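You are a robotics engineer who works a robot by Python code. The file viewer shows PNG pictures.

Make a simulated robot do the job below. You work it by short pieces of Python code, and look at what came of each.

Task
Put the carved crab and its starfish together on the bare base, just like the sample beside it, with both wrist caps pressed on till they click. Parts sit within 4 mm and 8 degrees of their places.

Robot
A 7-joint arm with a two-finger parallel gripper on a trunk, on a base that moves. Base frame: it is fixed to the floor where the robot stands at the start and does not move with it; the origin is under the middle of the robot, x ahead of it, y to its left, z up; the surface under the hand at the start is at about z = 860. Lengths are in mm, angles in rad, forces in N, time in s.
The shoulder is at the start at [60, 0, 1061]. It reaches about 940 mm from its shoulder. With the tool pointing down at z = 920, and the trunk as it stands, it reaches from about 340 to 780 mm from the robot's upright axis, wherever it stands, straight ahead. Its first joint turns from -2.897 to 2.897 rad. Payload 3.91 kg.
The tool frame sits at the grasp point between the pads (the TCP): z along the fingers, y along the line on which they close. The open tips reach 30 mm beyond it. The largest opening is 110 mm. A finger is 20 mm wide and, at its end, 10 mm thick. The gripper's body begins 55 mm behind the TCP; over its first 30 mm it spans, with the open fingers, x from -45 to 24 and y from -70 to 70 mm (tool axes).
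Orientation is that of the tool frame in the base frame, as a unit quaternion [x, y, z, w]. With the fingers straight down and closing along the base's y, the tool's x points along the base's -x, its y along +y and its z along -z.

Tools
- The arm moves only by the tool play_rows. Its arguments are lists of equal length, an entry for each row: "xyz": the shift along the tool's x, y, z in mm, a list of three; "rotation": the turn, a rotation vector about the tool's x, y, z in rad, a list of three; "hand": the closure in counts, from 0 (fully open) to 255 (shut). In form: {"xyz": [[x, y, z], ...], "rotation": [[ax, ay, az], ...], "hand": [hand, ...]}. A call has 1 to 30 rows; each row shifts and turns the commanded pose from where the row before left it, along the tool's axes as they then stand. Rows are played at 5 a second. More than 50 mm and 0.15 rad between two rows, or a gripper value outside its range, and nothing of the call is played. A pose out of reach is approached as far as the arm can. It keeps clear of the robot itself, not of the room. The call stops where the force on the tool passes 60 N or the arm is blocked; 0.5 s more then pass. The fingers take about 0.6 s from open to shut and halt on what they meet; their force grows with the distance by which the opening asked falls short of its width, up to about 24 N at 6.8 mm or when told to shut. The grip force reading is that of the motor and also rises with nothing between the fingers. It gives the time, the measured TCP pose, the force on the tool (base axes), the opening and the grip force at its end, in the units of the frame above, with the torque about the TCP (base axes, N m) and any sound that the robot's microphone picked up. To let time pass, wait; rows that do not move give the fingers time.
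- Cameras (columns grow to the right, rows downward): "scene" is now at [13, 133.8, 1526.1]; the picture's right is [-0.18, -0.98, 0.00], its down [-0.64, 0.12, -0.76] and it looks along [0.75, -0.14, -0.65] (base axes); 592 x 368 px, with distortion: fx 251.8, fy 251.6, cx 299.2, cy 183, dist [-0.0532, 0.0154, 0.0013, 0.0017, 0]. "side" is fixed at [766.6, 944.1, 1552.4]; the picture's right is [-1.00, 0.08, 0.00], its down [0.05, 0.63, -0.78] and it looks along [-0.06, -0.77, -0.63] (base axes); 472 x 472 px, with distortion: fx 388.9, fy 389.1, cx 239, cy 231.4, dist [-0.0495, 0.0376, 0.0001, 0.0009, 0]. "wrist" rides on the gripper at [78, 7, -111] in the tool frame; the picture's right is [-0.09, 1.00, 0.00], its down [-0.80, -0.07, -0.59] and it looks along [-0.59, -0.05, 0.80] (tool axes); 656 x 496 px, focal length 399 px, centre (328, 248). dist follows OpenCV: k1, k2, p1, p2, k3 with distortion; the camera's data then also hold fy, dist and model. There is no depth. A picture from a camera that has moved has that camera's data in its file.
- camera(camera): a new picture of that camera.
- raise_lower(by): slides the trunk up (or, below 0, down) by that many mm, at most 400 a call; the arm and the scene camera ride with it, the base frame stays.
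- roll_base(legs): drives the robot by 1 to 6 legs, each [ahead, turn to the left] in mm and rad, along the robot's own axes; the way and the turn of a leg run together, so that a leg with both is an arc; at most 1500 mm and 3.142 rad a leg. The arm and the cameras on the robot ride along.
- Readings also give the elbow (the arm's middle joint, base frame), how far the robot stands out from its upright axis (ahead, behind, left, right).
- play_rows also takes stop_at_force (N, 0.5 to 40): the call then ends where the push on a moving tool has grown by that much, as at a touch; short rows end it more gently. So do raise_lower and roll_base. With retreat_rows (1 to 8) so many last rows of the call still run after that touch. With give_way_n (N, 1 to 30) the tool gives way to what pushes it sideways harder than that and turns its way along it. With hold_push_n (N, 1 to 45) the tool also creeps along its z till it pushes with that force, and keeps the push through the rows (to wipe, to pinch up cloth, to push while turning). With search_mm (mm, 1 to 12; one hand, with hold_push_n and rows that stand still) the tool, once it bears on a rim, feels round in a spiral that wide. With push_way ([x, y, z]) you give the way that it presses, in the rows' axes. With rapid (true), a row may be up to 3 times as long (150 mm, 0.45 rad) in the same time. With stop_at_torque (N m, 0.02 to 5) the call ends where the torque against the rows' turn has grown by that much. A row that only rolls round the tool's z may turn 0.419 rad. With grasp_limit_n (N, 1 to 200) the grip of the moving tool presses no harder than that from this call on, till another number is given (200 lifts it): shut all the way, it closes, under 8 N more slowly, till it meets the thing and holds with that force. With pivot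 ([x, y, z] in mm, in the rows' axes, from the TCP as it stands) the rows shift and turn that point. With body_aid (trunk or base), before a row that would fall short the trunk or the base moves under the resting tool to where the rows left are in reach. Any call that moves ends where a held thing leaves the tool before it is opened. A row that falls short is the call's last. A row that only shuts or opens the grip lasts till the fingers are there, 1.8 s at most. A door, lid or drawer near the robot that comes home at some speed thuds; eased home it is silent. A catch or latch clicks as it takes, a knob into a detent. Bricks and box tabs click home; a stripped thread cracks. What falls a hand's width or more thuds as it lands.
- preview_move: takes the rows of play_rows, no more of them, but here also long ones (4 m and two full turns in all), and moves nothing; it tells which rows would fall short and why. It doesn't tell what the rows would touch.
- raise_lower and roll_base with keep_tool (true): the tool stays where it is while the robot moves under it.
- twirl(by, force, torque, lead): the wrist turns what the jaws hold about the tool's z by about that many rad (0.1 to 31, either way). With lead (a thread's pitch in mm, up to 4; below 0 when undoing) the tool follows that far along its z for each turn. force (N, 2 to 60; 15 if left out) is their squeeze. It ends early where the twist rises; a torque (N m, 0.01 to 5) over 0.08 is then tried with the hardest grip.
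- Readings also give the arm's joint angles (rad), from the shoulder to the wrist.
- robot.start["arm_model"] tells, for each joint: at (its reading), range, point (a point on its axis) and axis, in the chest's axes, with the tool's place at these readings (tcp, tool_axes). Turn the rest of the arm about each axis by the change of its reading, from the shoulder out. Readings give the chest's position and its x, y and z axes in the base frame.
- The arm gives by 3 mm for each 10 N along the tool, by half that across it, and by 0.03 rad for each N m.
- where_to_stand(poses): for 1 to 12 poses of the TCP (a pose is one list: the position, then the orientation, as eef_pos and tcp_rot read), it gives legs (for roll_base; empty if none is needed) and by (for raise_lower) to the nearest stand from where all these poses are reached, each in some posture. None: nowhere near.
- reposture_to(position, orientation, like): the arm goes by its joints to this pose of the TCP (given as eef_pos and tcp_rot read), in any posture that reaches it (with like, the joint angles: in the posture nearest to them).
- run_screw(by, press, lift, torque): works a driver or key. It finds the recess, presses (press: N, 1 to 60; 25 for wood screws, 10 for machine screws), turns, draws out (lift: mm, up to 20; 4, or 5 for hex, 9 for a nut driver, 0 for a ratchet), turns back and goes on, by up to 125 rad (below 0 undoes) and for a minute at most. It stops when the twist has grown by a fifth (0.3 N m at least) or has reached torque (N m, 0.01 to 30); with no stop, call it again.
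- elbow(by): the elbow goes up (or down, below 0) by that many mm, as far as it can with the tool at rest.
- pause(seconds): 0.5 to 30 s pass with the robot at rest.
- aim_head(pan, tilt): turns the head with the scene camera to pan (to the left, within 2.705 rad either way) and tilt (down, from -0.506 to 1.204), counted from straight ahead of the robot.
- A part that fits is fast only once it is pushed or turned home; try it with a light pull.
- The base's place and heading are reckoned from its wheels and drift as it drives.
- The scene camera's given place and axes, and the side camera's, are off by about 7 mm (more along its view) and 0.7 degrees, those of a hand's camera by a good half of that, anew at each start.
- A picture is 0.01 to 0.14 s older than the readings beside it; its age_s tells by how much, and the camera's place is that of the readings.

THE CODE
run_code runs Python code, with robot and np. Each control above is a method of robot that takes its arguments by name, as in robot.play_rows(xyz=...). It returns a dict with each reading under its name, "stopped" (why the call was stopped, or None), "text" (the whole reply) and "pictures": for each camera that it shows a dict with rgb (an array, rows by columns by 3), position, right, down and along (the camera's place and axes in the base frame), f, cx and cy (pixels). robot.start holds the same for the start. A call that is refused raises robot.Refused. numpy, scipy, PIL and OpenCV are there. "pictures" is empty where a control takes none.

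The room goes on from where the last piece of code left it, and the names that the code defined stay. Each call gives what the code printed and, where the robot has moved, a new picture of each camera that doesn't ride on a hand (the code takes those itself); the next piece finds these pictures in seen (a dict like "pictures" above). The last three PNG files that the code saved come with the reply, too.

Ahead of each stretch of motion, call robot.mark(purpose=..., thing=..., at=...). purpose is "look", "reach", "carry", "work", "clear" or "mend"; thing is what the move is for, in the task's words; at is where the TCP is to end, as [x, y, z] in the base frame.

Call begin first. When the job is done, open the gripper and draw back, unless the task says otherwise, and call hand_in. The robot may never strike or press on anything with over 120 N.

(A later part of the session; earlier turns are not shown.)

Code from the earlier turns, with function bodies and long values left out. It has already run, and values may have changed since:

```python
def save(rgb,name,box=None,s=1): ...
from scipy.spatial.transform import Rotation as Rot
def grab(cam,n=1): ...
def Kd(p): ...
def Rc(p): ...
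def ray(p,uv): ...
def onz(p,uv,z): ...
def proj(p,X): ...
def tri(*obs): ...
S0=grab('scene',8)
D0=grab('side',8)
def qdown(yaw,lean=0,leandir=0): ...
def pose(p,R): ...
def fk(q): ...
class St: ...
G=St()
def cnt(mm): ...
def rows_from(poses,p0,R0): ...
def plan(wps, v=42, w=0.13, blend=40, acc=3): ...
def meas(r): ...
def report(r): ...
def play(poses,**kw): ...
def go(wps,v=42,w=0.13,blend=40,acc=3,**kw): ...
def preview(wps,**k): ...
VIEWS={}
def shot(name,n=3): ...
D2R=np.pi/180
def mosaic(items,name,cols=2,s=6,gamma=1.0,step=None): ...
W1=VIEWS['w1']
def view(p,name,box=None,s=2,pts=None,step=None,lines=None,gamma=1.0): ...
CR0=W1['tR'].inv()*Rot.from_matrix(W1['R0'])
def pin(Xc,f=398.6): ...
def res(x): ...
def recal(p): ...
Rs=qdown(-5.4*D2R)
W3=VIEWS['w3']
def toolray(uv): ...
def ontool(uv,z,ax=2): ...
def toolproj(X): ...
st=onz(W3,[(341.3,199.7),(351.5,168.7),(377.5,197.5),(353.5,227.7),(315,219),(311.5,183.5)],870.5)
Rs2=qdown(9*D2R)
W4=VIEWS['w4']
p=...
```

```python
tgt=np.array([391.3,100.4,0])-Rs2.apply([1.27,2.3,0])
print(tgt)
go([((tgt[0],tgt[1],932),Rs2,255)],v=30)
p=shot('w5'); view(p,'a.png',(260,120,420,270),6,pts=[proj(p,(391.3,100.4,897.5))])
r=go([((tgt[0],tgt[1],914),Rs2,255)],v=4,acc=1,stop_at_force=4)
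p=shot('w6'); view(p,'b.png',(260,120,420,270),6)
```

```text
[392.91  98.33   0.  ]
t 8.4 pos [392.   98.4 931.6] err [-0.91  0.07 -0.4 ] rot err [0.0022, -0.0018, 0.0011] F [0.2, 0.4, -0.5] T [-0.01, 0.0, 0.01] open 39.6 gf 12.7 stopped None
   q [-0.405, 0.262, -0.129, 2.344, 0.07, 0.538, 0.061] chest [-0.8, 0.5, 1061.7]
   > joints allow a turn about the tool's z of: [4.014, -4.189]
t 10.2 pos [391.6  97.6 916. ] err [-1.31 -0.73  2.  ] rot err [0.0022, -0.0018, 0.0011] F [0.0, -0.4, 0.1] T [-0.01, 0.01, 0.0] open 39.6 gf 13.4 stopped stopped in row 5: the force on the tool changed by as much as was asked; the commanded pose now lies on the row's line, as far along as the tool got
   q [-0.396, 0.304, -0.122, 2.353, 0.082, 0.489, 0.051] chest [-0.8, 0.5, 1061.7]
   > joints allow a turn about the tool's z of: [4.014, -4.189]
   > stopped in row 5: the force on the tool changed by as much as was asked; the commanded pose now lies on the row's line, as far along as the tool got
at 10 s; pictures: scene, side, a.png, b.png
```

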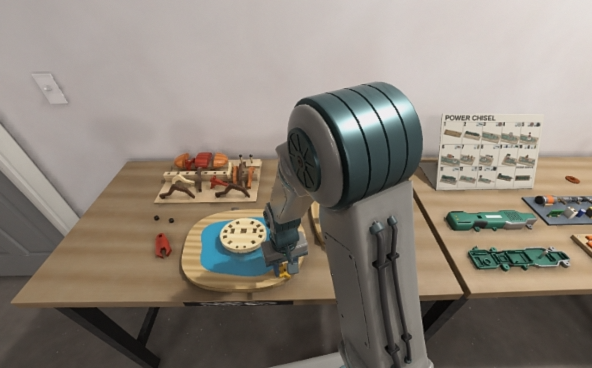

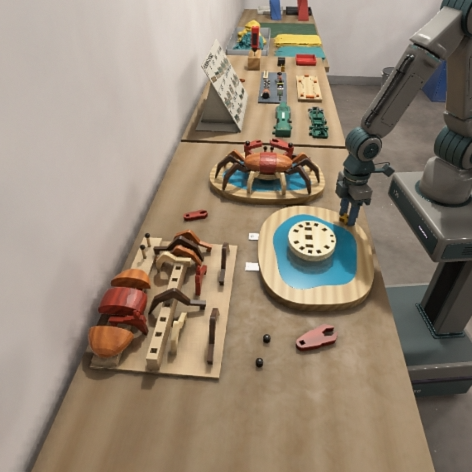

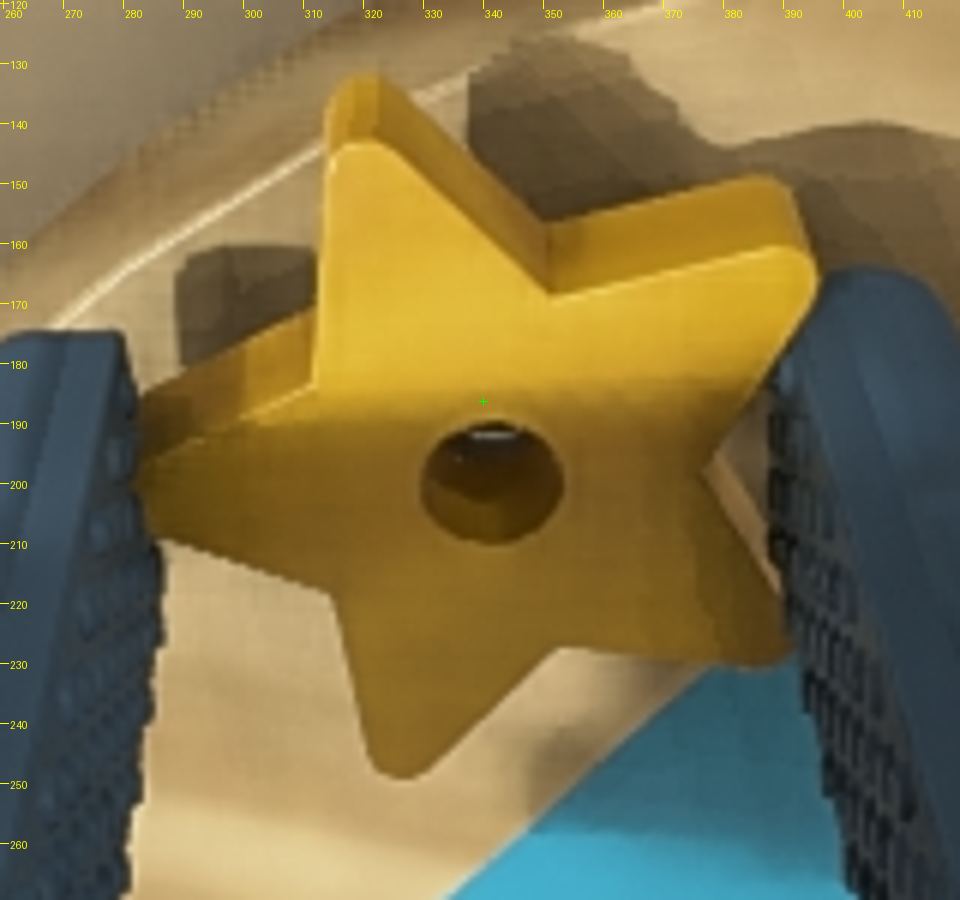

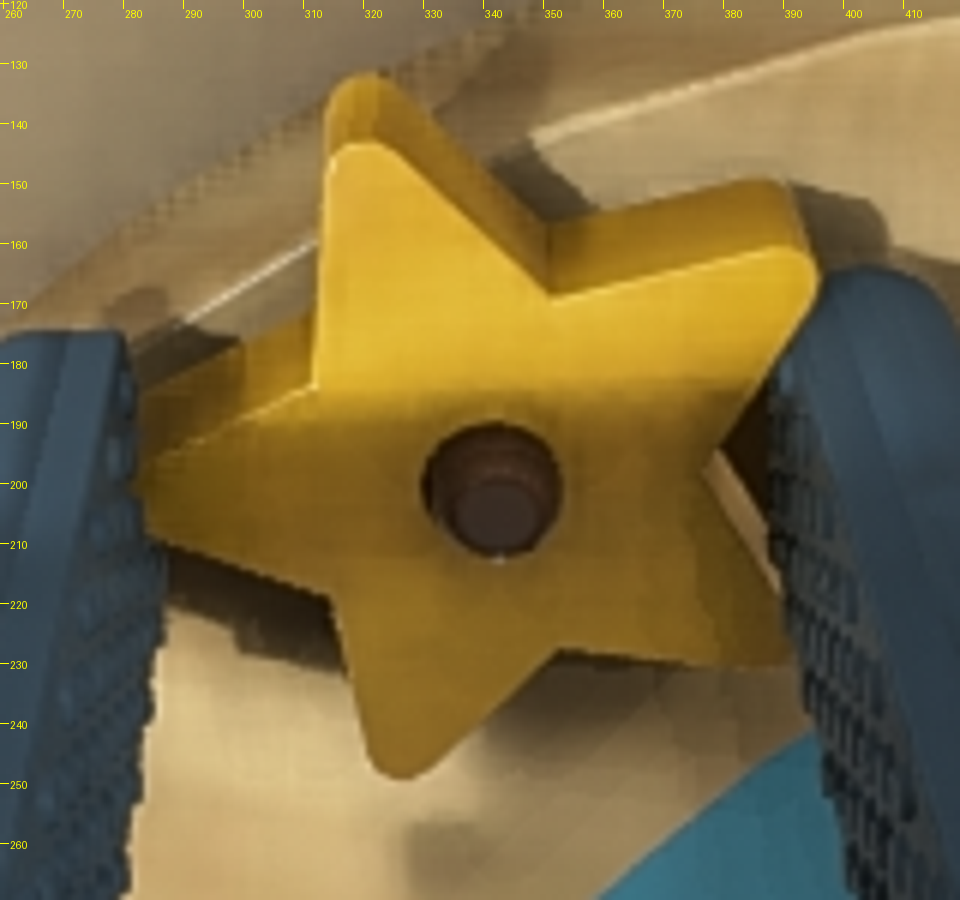

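```python
import re
def play(poses,**kw):
    r=None
    for i in range(0,len(poses),30):
        ch=poses[i:i+30]; p0,R0=G.p,G.R
        xyz,rot,hand=rows_from(ch,G.p,G.R)
        r=robot.play_rows(xyz=xyz,rotation=rot,hand=hand,**kw)
        G.p,G.R,G.h=np.array(ch[-1][0],float),ch[-1][1],hand[-1]; G.last=r
        if r['stopped']:
            m=re.search(r'row (\d+)',r['stopped'])
            pm,Rm=meas(r)
            if m and "row's line" in r['stopped']:
                k=int(m.group(1))-1
                a,Ra=(p0,R0) if k==0 else ch[k-1][:2]; b,Rb=ch[k][:2]; d=np.array(b)-a
                t=float((pm-a)@d/max(d@d,1e-6)); G.p=a+t*d; G.R=Ra*Rot.from_rotvec((Ra.inv()*Rb).as_rotvec()*np.clip(t,0,1)); G.h=hand[k]
            else: G.p,G.R=pm,Rm
        elif 'hold_push_n' in kw or 'give_way_n' in kw: G.p,G.R=meas(r)
        report(r)
        if r['stopped']: break
    return r
def report(r):
    p,R=meas(r)
    print('t',r.get('clock'),'pos',p,'err',p-G.p,'rot err',np.round((R*G.R.inv()).as_rotvec(),3).tolist(),'F',r['ft_force'],'T',r['ft_torque'],'open',r['opening'],'gf',r['gripper_force'],'q',np.round(r['joint angles'],2).tolist())
    known=('clock','eef_pos','tcp_rot','ft_force','ft_torque','opening','gripper_force','joint angles','elbow','trunk travel','robot x','stands out','chest','head pan','joints allow')
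    for l in r['text'].split('\n'):
        if not l.startswith(known): print('   >',l)
G.p=np.array([tgt[0],tgt[1],916.]);G.R=Rs2
robot.mark(purpose='clear',thing='starfish',at=[400,100,1060])
play([(G.p,G.R,cnt(62))],grasp_limit_n=200)
go([(G.p+[0,0,50],G.R,cnt(62)),((400,100,1060),qdown(0),0)])
p=shot('w7'); view(p,'a.png',None,2)
e=np.r_[onz(W1,[(20,14),(300,10.5),(640,7)],861),onz(W4,[(480,4),(650,53)],861)]; print(e)
print(onz(D0,[(343.7,188.3)],871),onz(D0,[(347,220.5)],883),onz(S0,(351.3,278),871))
```

```text
t 10.8 pos [391.6  97.7 915.9] err [-1.31 -0.63 -0.1 ] rot err [0.002, -0.002, 0.001] F [-0.4, 0.4, 0.9] T [-0.01, 0.0, -0.01] open 62.6 gf 0.1 q [-0.4, 0.3, -0.12, 2.35, 0.08, 0.49, 0.05]
   > mean force: [0.25, 0.33, -0.1]
t 12.4 pos [ 400.8   99.3 1059.2] err [ 0.8 -0.7 -0.8] rot err [-0.004, 0.0, -0.006] F [0.1, -0.5, 0.1] T [0.0, -0.01, -0.01] open 109.9 gf 0.1 q [-0.43, 0.03, -0.15, 2.17, 0.0, 0.94, 0.29]
[[ 264.86 -236.73  861.  ]
 [ 291.32  -86.35  861.  ]
 [ 323.27   93.2   861.  ]
 [ 334.86  165.96  861.  ]
 [ 350.22  265.65  861.  ]]
[[342.78 -85.53 871.  ]] [[389.84  98.   883.  ]] [338.68 -72.97 871.  ]
at 12 s; pictures: scene, side, a.png
```

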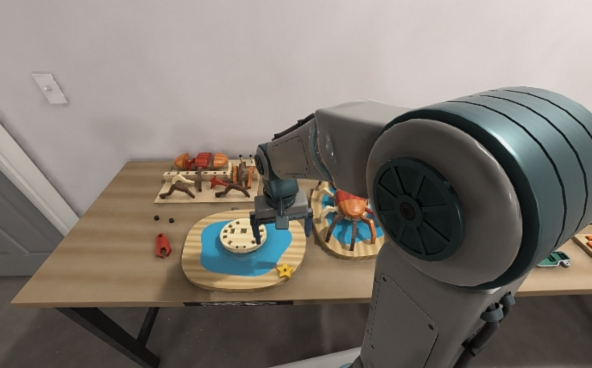

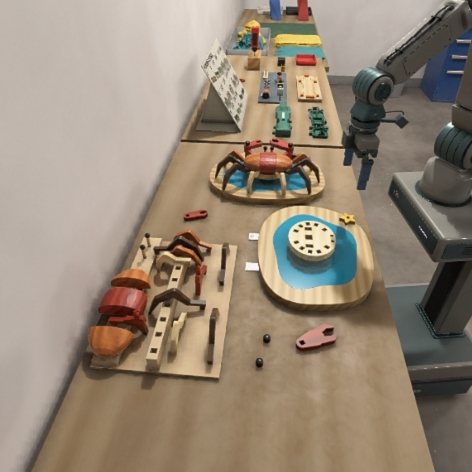

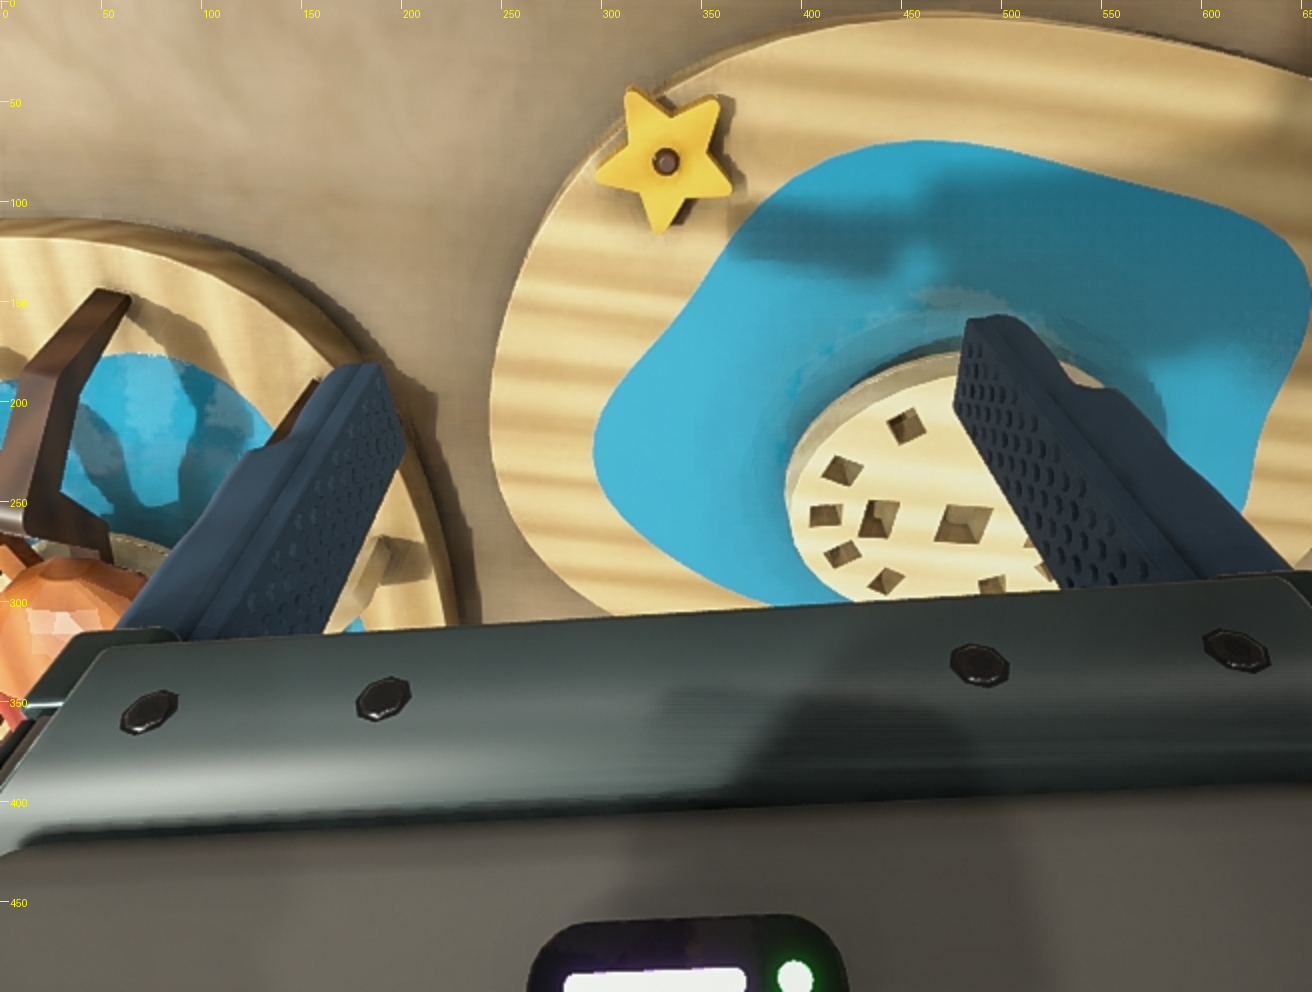

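```python
S1=grab('scene',8); D1=grab('side',8)
robot.mark(purpose='reach',thing='crab parts on the tray',at=[526,468,1060])
r=robot.roll_base(legs=[[0,1.312],[452,0],[0,-1.485]]); G.last=r
print(r['text'])
D2=grab('side',4)
view(D2,'a.png',(300,150,472,472),4)
```

```text
clock: 21.9
eef_pos: [533.5, 467.5, 1059.5]
tcp_rot: [0.086, 0.996, -0.001, -0.001]
ft_force: [0.5, 0.3, -0.6]
ft_torque: [0.04, -0.03, 0.03]
opening: 109.9
gripper_force: 0.0
joint angles: [-0.429, 0.031, -0.148, 2.171, 0.003, 0.942, 0.284]
elbow: [228.1, 435.4, 1441.2]
trunk travel left (down, up): [-506.0, 104.0]
robot x, y, heading: [125.5, 437.2, -0.166]
stands out: [454.0, 258.0, 258.0, 258.0]
chest position: [124.3, 436.7, 1060.6]
chest axes: [[0.9858, -0.1681, 0.0], [0.1681, 0.9858, -0.0001], [0.0001, 0.0001, 1.0]]
head pan, tilt: [-0.18, 0.709]
at 22 s; pictures: scene, side, a.png
```

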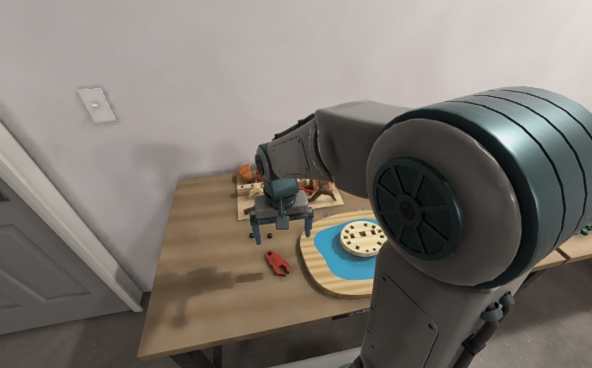

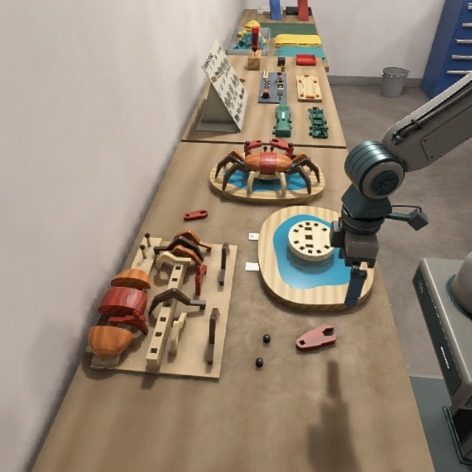

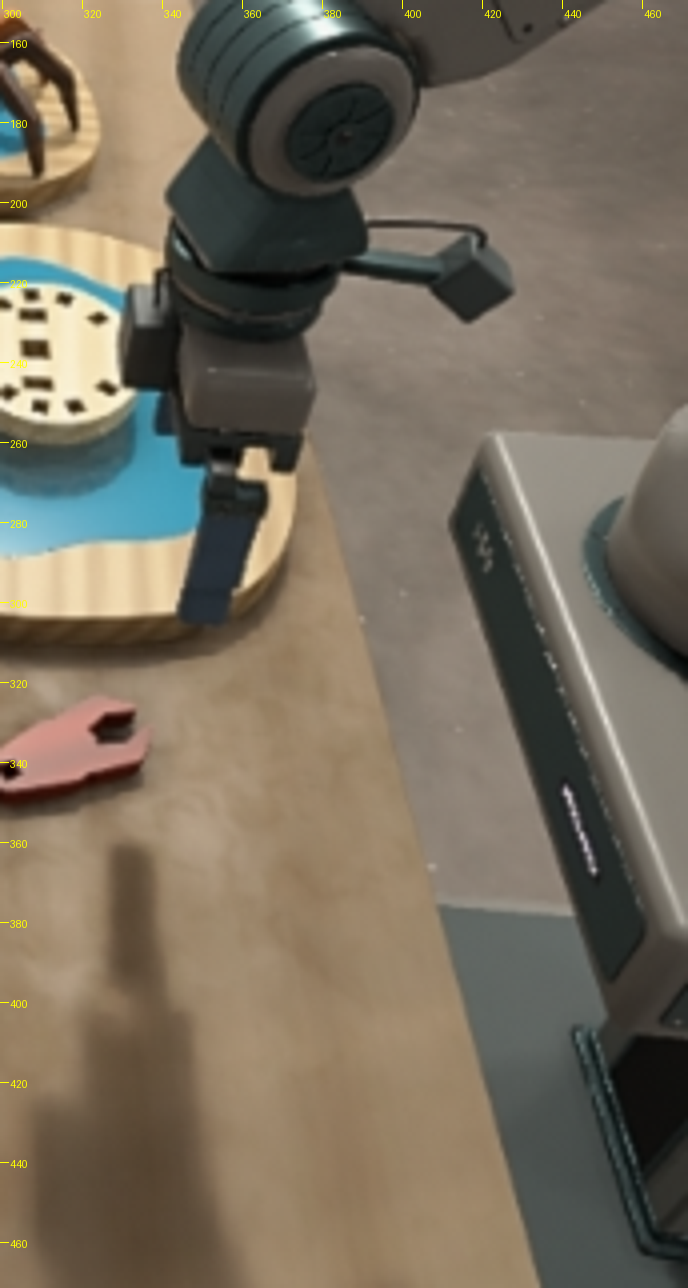

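```python
U=np.array([np.cos(.169),-np.sin(.169),0]);V=np.array([np.sin(.169),np.cos(.169),0])
def uv(X): X=np.array(X); return np.stack([X@U,X@V,X[...,2]],-1)
print(uv(onz(D2,[(419,259),(461,380)],898)),uv(onz(D2,[(411.5,279),(451,402)],820)),uv(onz(D2,[(378,265),(409,375),(433,468)],861)))
print(uv(r['chest position']))
G.p,G.R=meas(r)
p=shot('w8'); view(p,'a.png',None,2)
print(onz(p,(328,100),861))
```

```text
[[214.22 325.29 898.  ]
 [224.39 651.21 898.  ]] [[209.12 317.84 820.  ]
 [216.09 652.22 820.  ]] [[304.58 315.79 861.  ]
 [301.54 625.39 861.  ]
 [303.86 791.56 861.  ]]
[  49.08  451.39 1060.6 ]
[544.98 460.07 861.  ]
at 22 s; pictures: a.png
```

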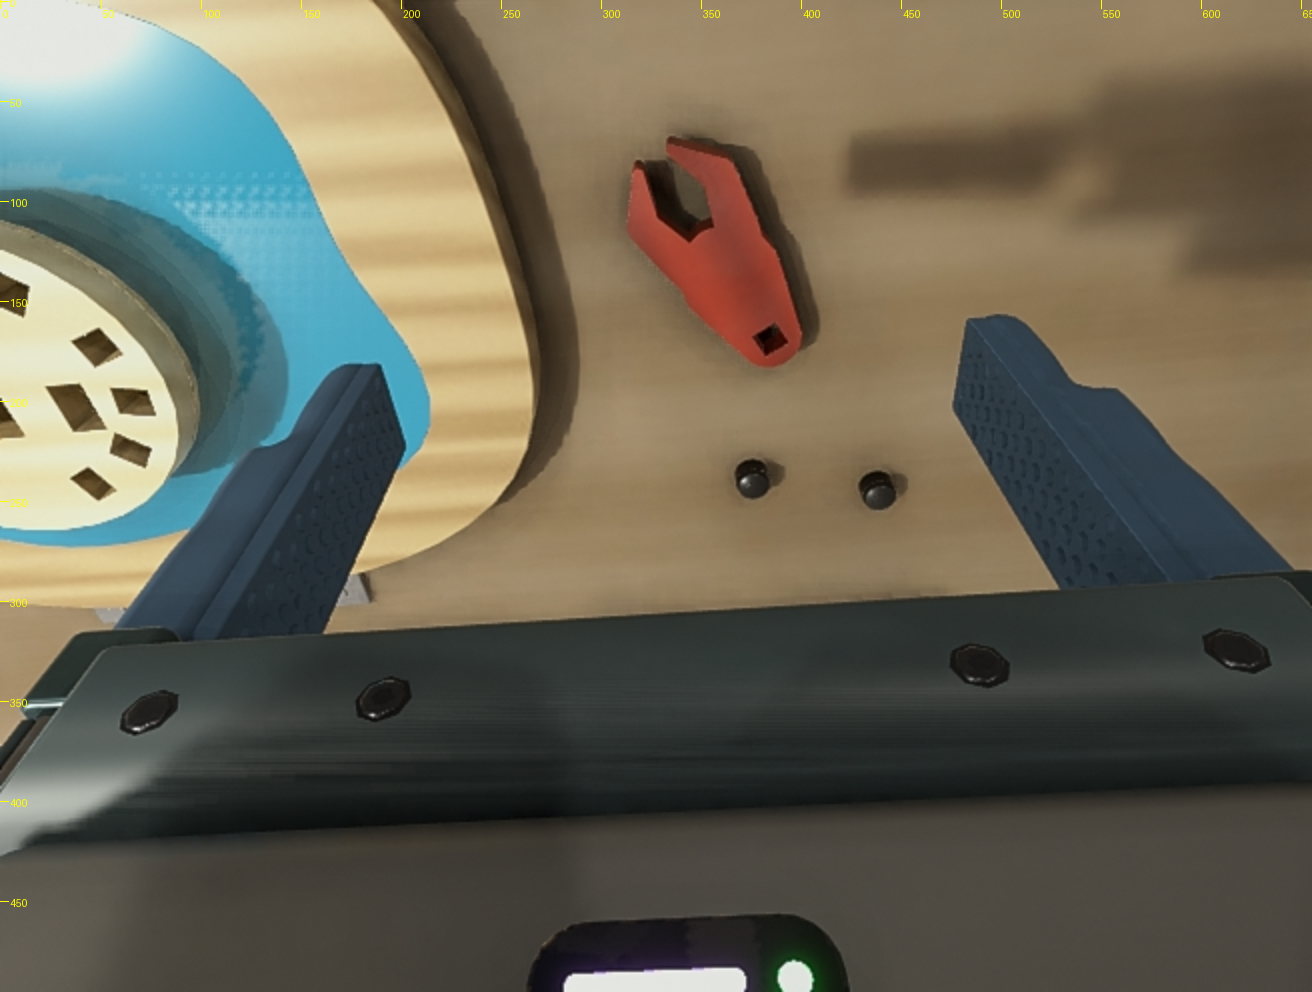

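```python
r=robot.roll_base(legs=[[55,0]]); G.last=r; G.p,G.R=meas(r)
print(r['text'])
D3=grab('side',4)
p=shot('x0'); view(p,'a.png',None,2)
view(D3,'b.png',(300,150,472,472),3)
```

```text
clock: 23.1
eef_pos: [590.9, 458.8, 1058.1]
tcp_rot: [0.085, 0.996, -0.001, -0.001]
ft_force: [0.2, 0.6, 0.8]
ft_torque: [0.01, 0.04, -0.03]
opening: 109.9
gripper_force: 0.0
joint angles: [-0.429, 0.031, -0.148, 2.171, 0.003, 0.942, 0.284]
elbow: [288.8, 422.6, 1437.9]
trunk travel left (down, up): [-506.0, 104.0]
robot x, y, heading: [180.5, 429.1, -0.167]
stands out: [454.0, 250.0, 258.0, 258.0]
chest position: [180.3, 429.1, 1060.2]
chest axes: [[0.986, -0.1669, -0.0003], [0.1669, 0.986, -0.0001], [0.0003, 0.0001, 1.0]]
head pan, tilt: [-0.18, 0.709]
at 23 s; pictures: scene, side, a.png, b.png
```

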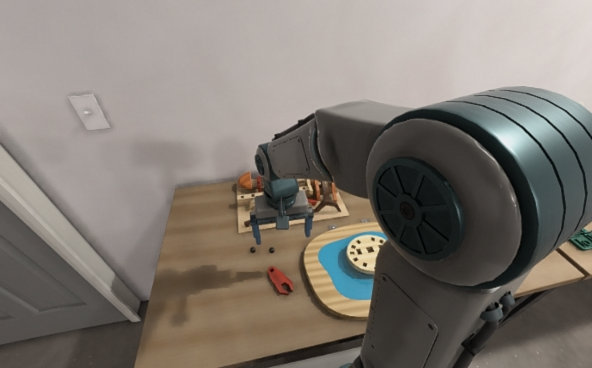

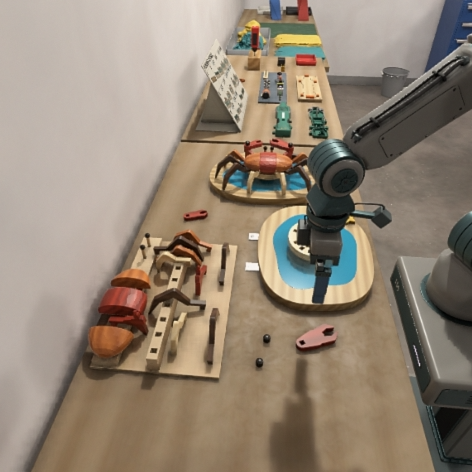

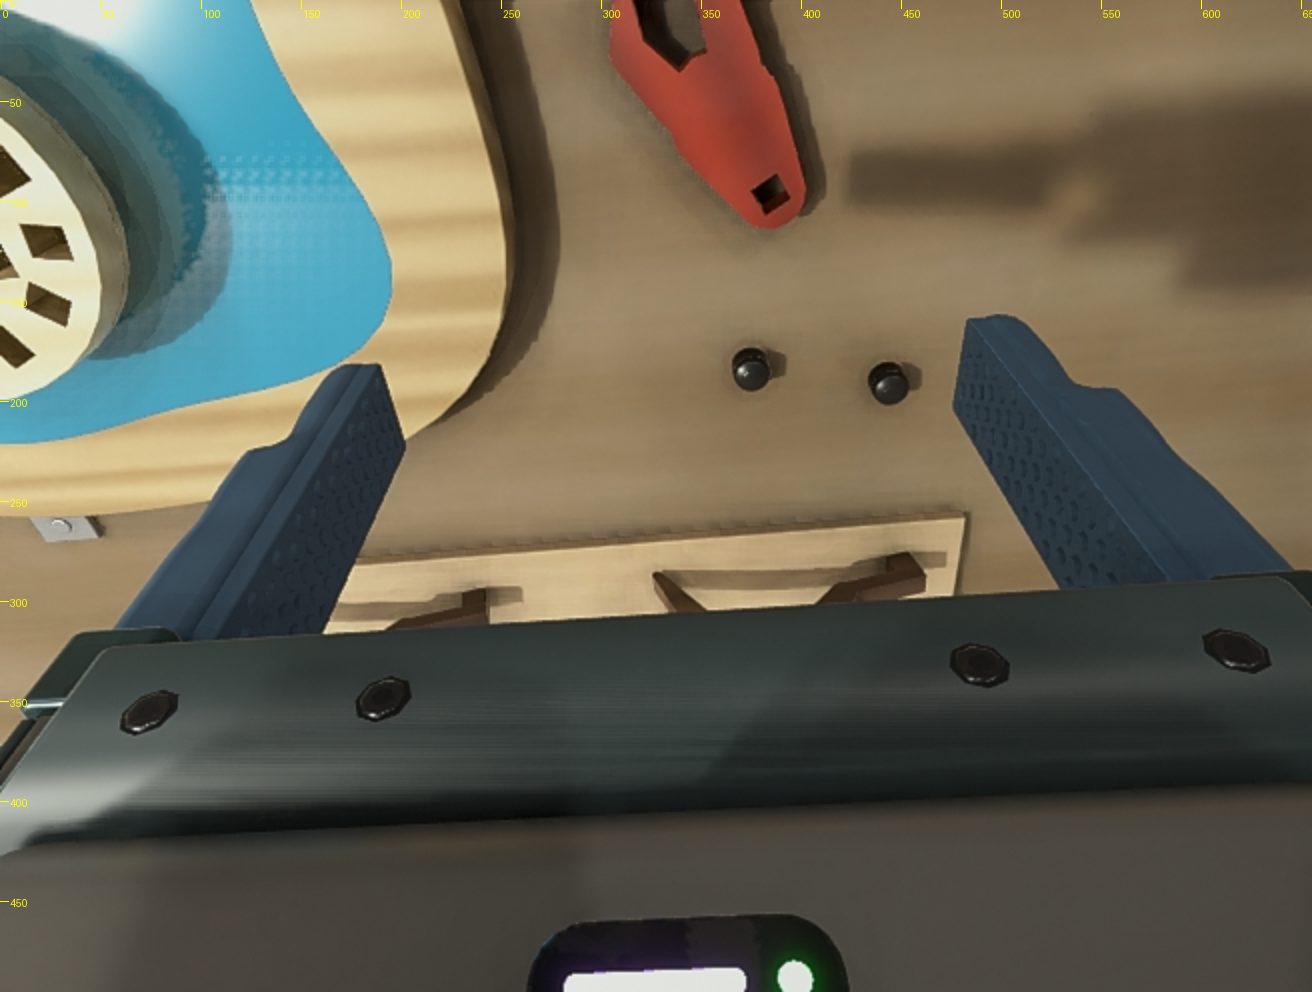

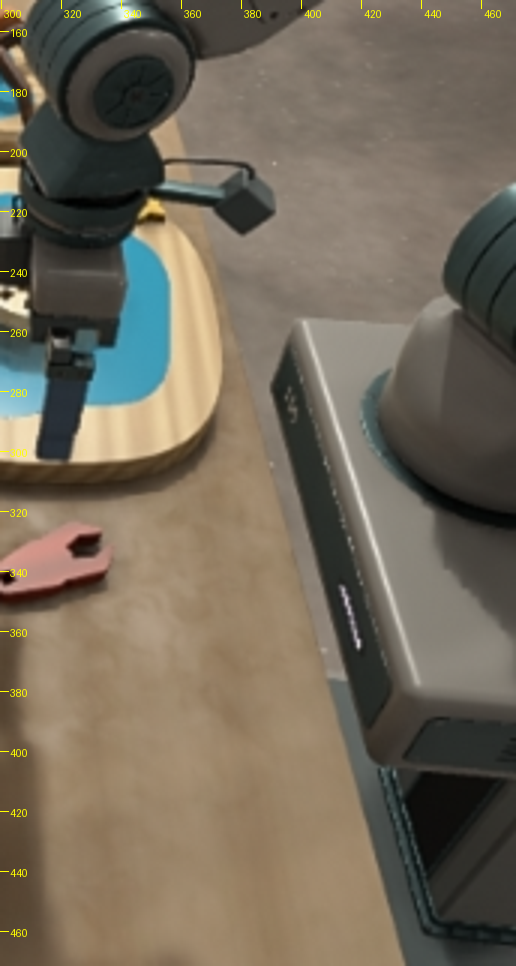

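```python
TH=-0.169
def P(u,v,z): return U*u+V*v+np.array([0,0,z])
def Q(yaw_deg,lean_deg=0,leandir_deg=0): return qdown(TH+yaw_deg*D2R,lean_deg*D2R,TH+leandir_deg*D2R)
print(Q(0,10,0).apply([0,0,1]))
for k in ('w7','w8','x0'):
    p=VIEWS[k]; print(k,p['tR'].inv().apply(p['pos0']-p['tp']),p['pos0'],p['tp'])
robot.mark(purpose='reach',thing='crab leg (dark)',at=P(690,590,940).tolist())
go([(P(690,470,1090),Q(0),0)])
p=shot('x1',6); view(p,'a.png',(0,0,656,330),2)
S2=grab('scene',6)
```

```text
[ 0.17 -0.03 -0.98]
w7 [  80.15    7.57 -111.83] [ 320.7  107.8 1171. ] [ 400.8   99.3 1059.2]
w8 [  78.67    7.93 -111.87] [ 457.6  489.  1171.5] [ 533.5  467.5 1059.5]
x0 [  78.85    6.32 -112.17] [ 514.5  478.6 1170.4] [ 590.9  458.8 1058.1]
t 25.0 pos [ 758.6  345.6 1091.3] err [-0.62 -1.65  1.3 ] rot err [-0.002, 0.002, -0.001] F [0.0, -0.3, 0.2] T [-0.03, 0.0, -0.01] open 109.9 gf 0.0 q [-0.2, 0.42, -0.22, 1.55, 0.1, 1.19, -0.04]
at 25 s; pictures: scene, side, a.png
```

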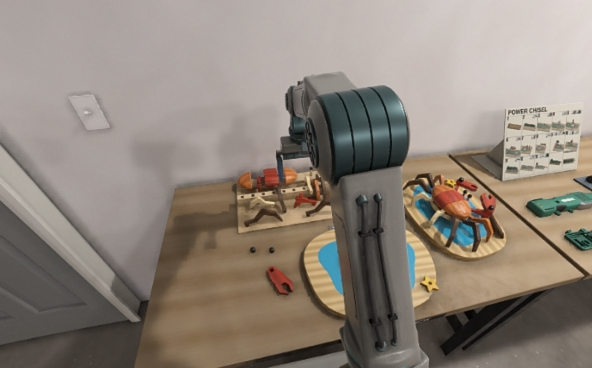

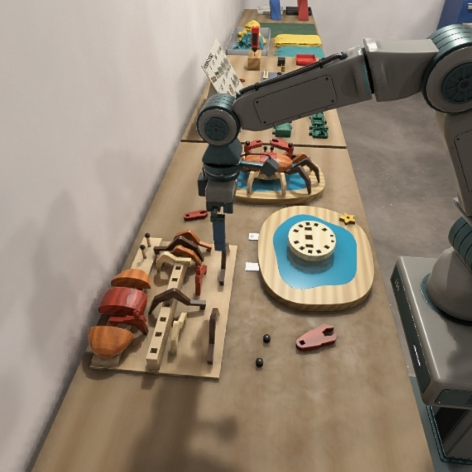

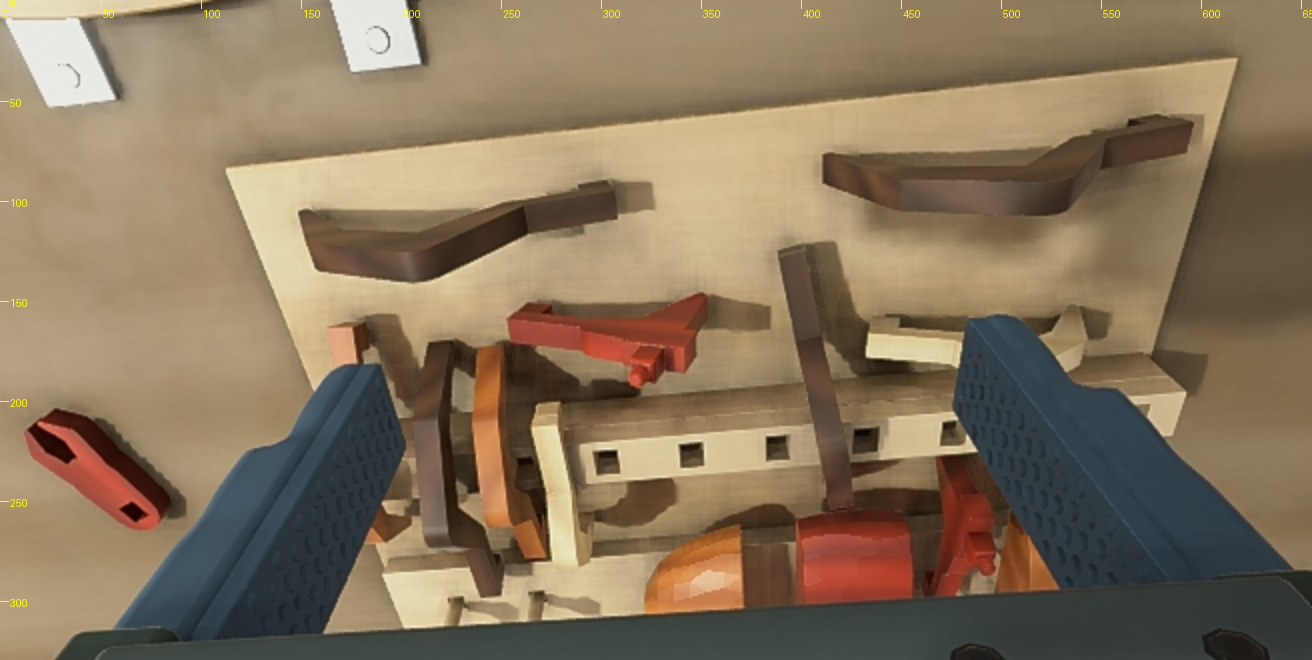

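```python
go([(P(655,590,1010),Q(0,14,0),0)])
p=shot('x2',6); view(p,'a.png',(0,0,656,330),2)
view(p,'b.png',(190,110,470,310),4.6,gamma=0.7)
```

```text
t 26.7 pos [ 745.5  471.  1011.8] err [ 0.6  -0.43  1.8 ] rot err [-0.005, -0.001, -0.003] F [-0.4, 0.3, 0.5] T [0.01, 0.02, 0.01] open 109.9 gf 0.1 q [-0.47, 0.36, -0.2, 1.91, -0.01, 0.64, 0.3]
at 27 s; pictures: scene, side, a.png, b.png
```

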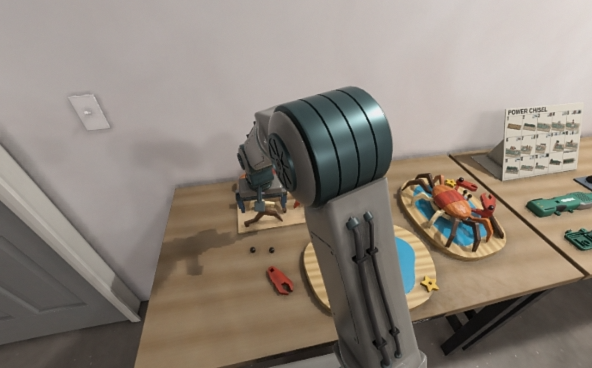

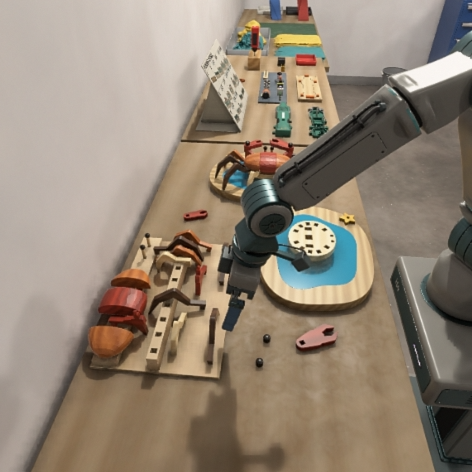

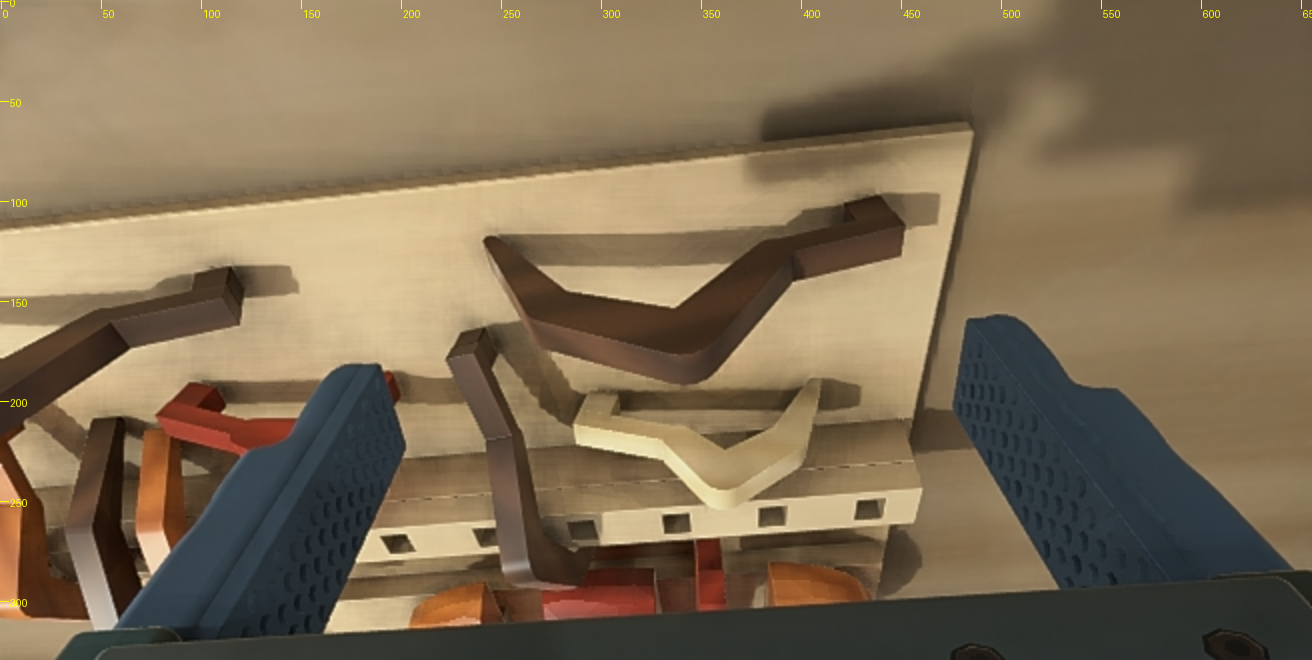

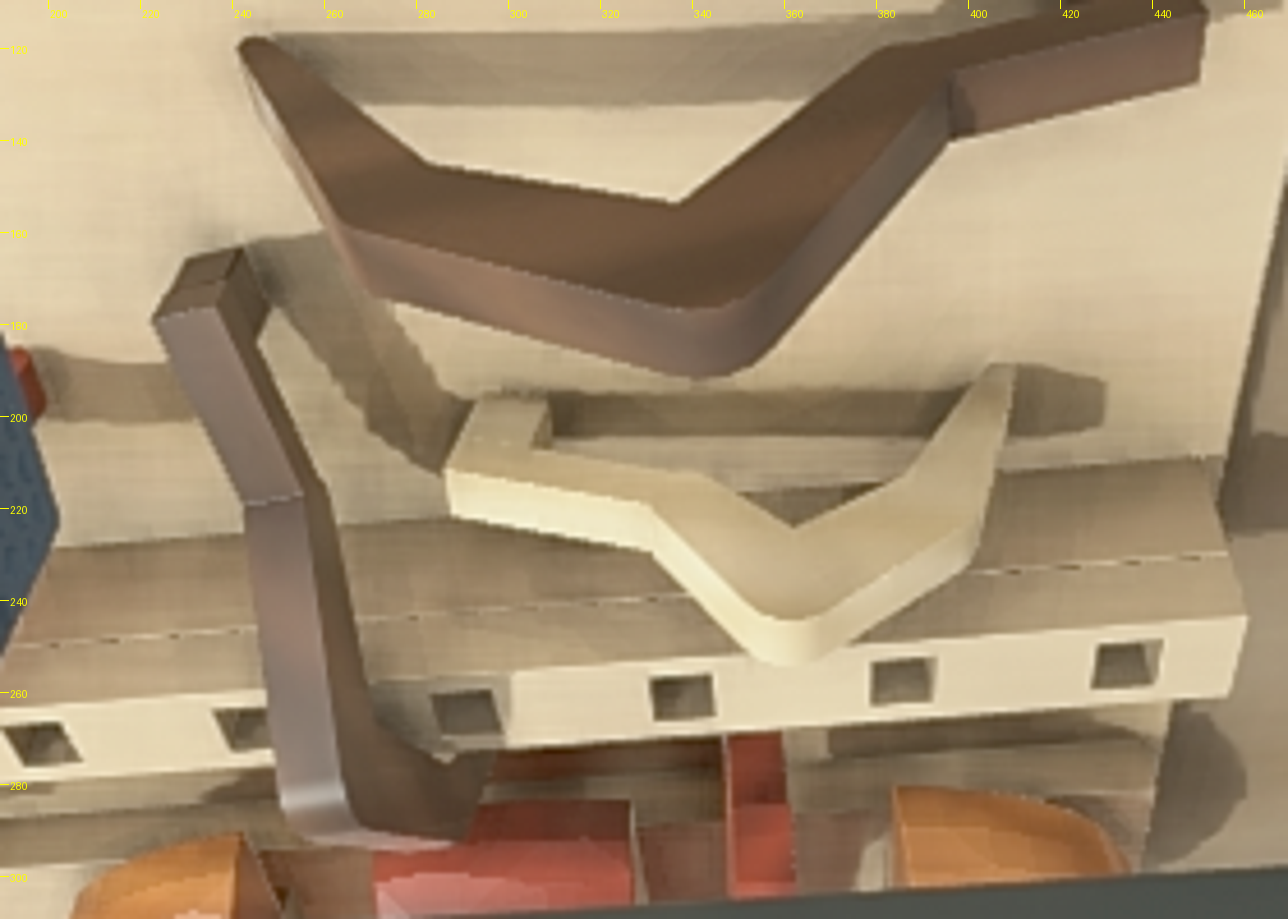

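```python
X0,X1,X2=VIEWS['x0'],VIEWS['x1'],VIEWS['x2']
mosaic([(X2,(380,85,490,150)),(X1,(525,25,635,90)),(X2,(225,105,335,170)),(X1,(400,55,510,120))],'a.png',2,6,0.55)
mosaic([(X2,(40,115,150,180)),(X1,(230,75,340,140)),(X0,(180,270,290,335)),(X0,(385,245,495,310)),(X1,(105,75,215,140)),(X0,(290,260,400,325))],'b.png',2,6,0.55)
```

```text
at 27 s; pictures: a.png, b.png
```

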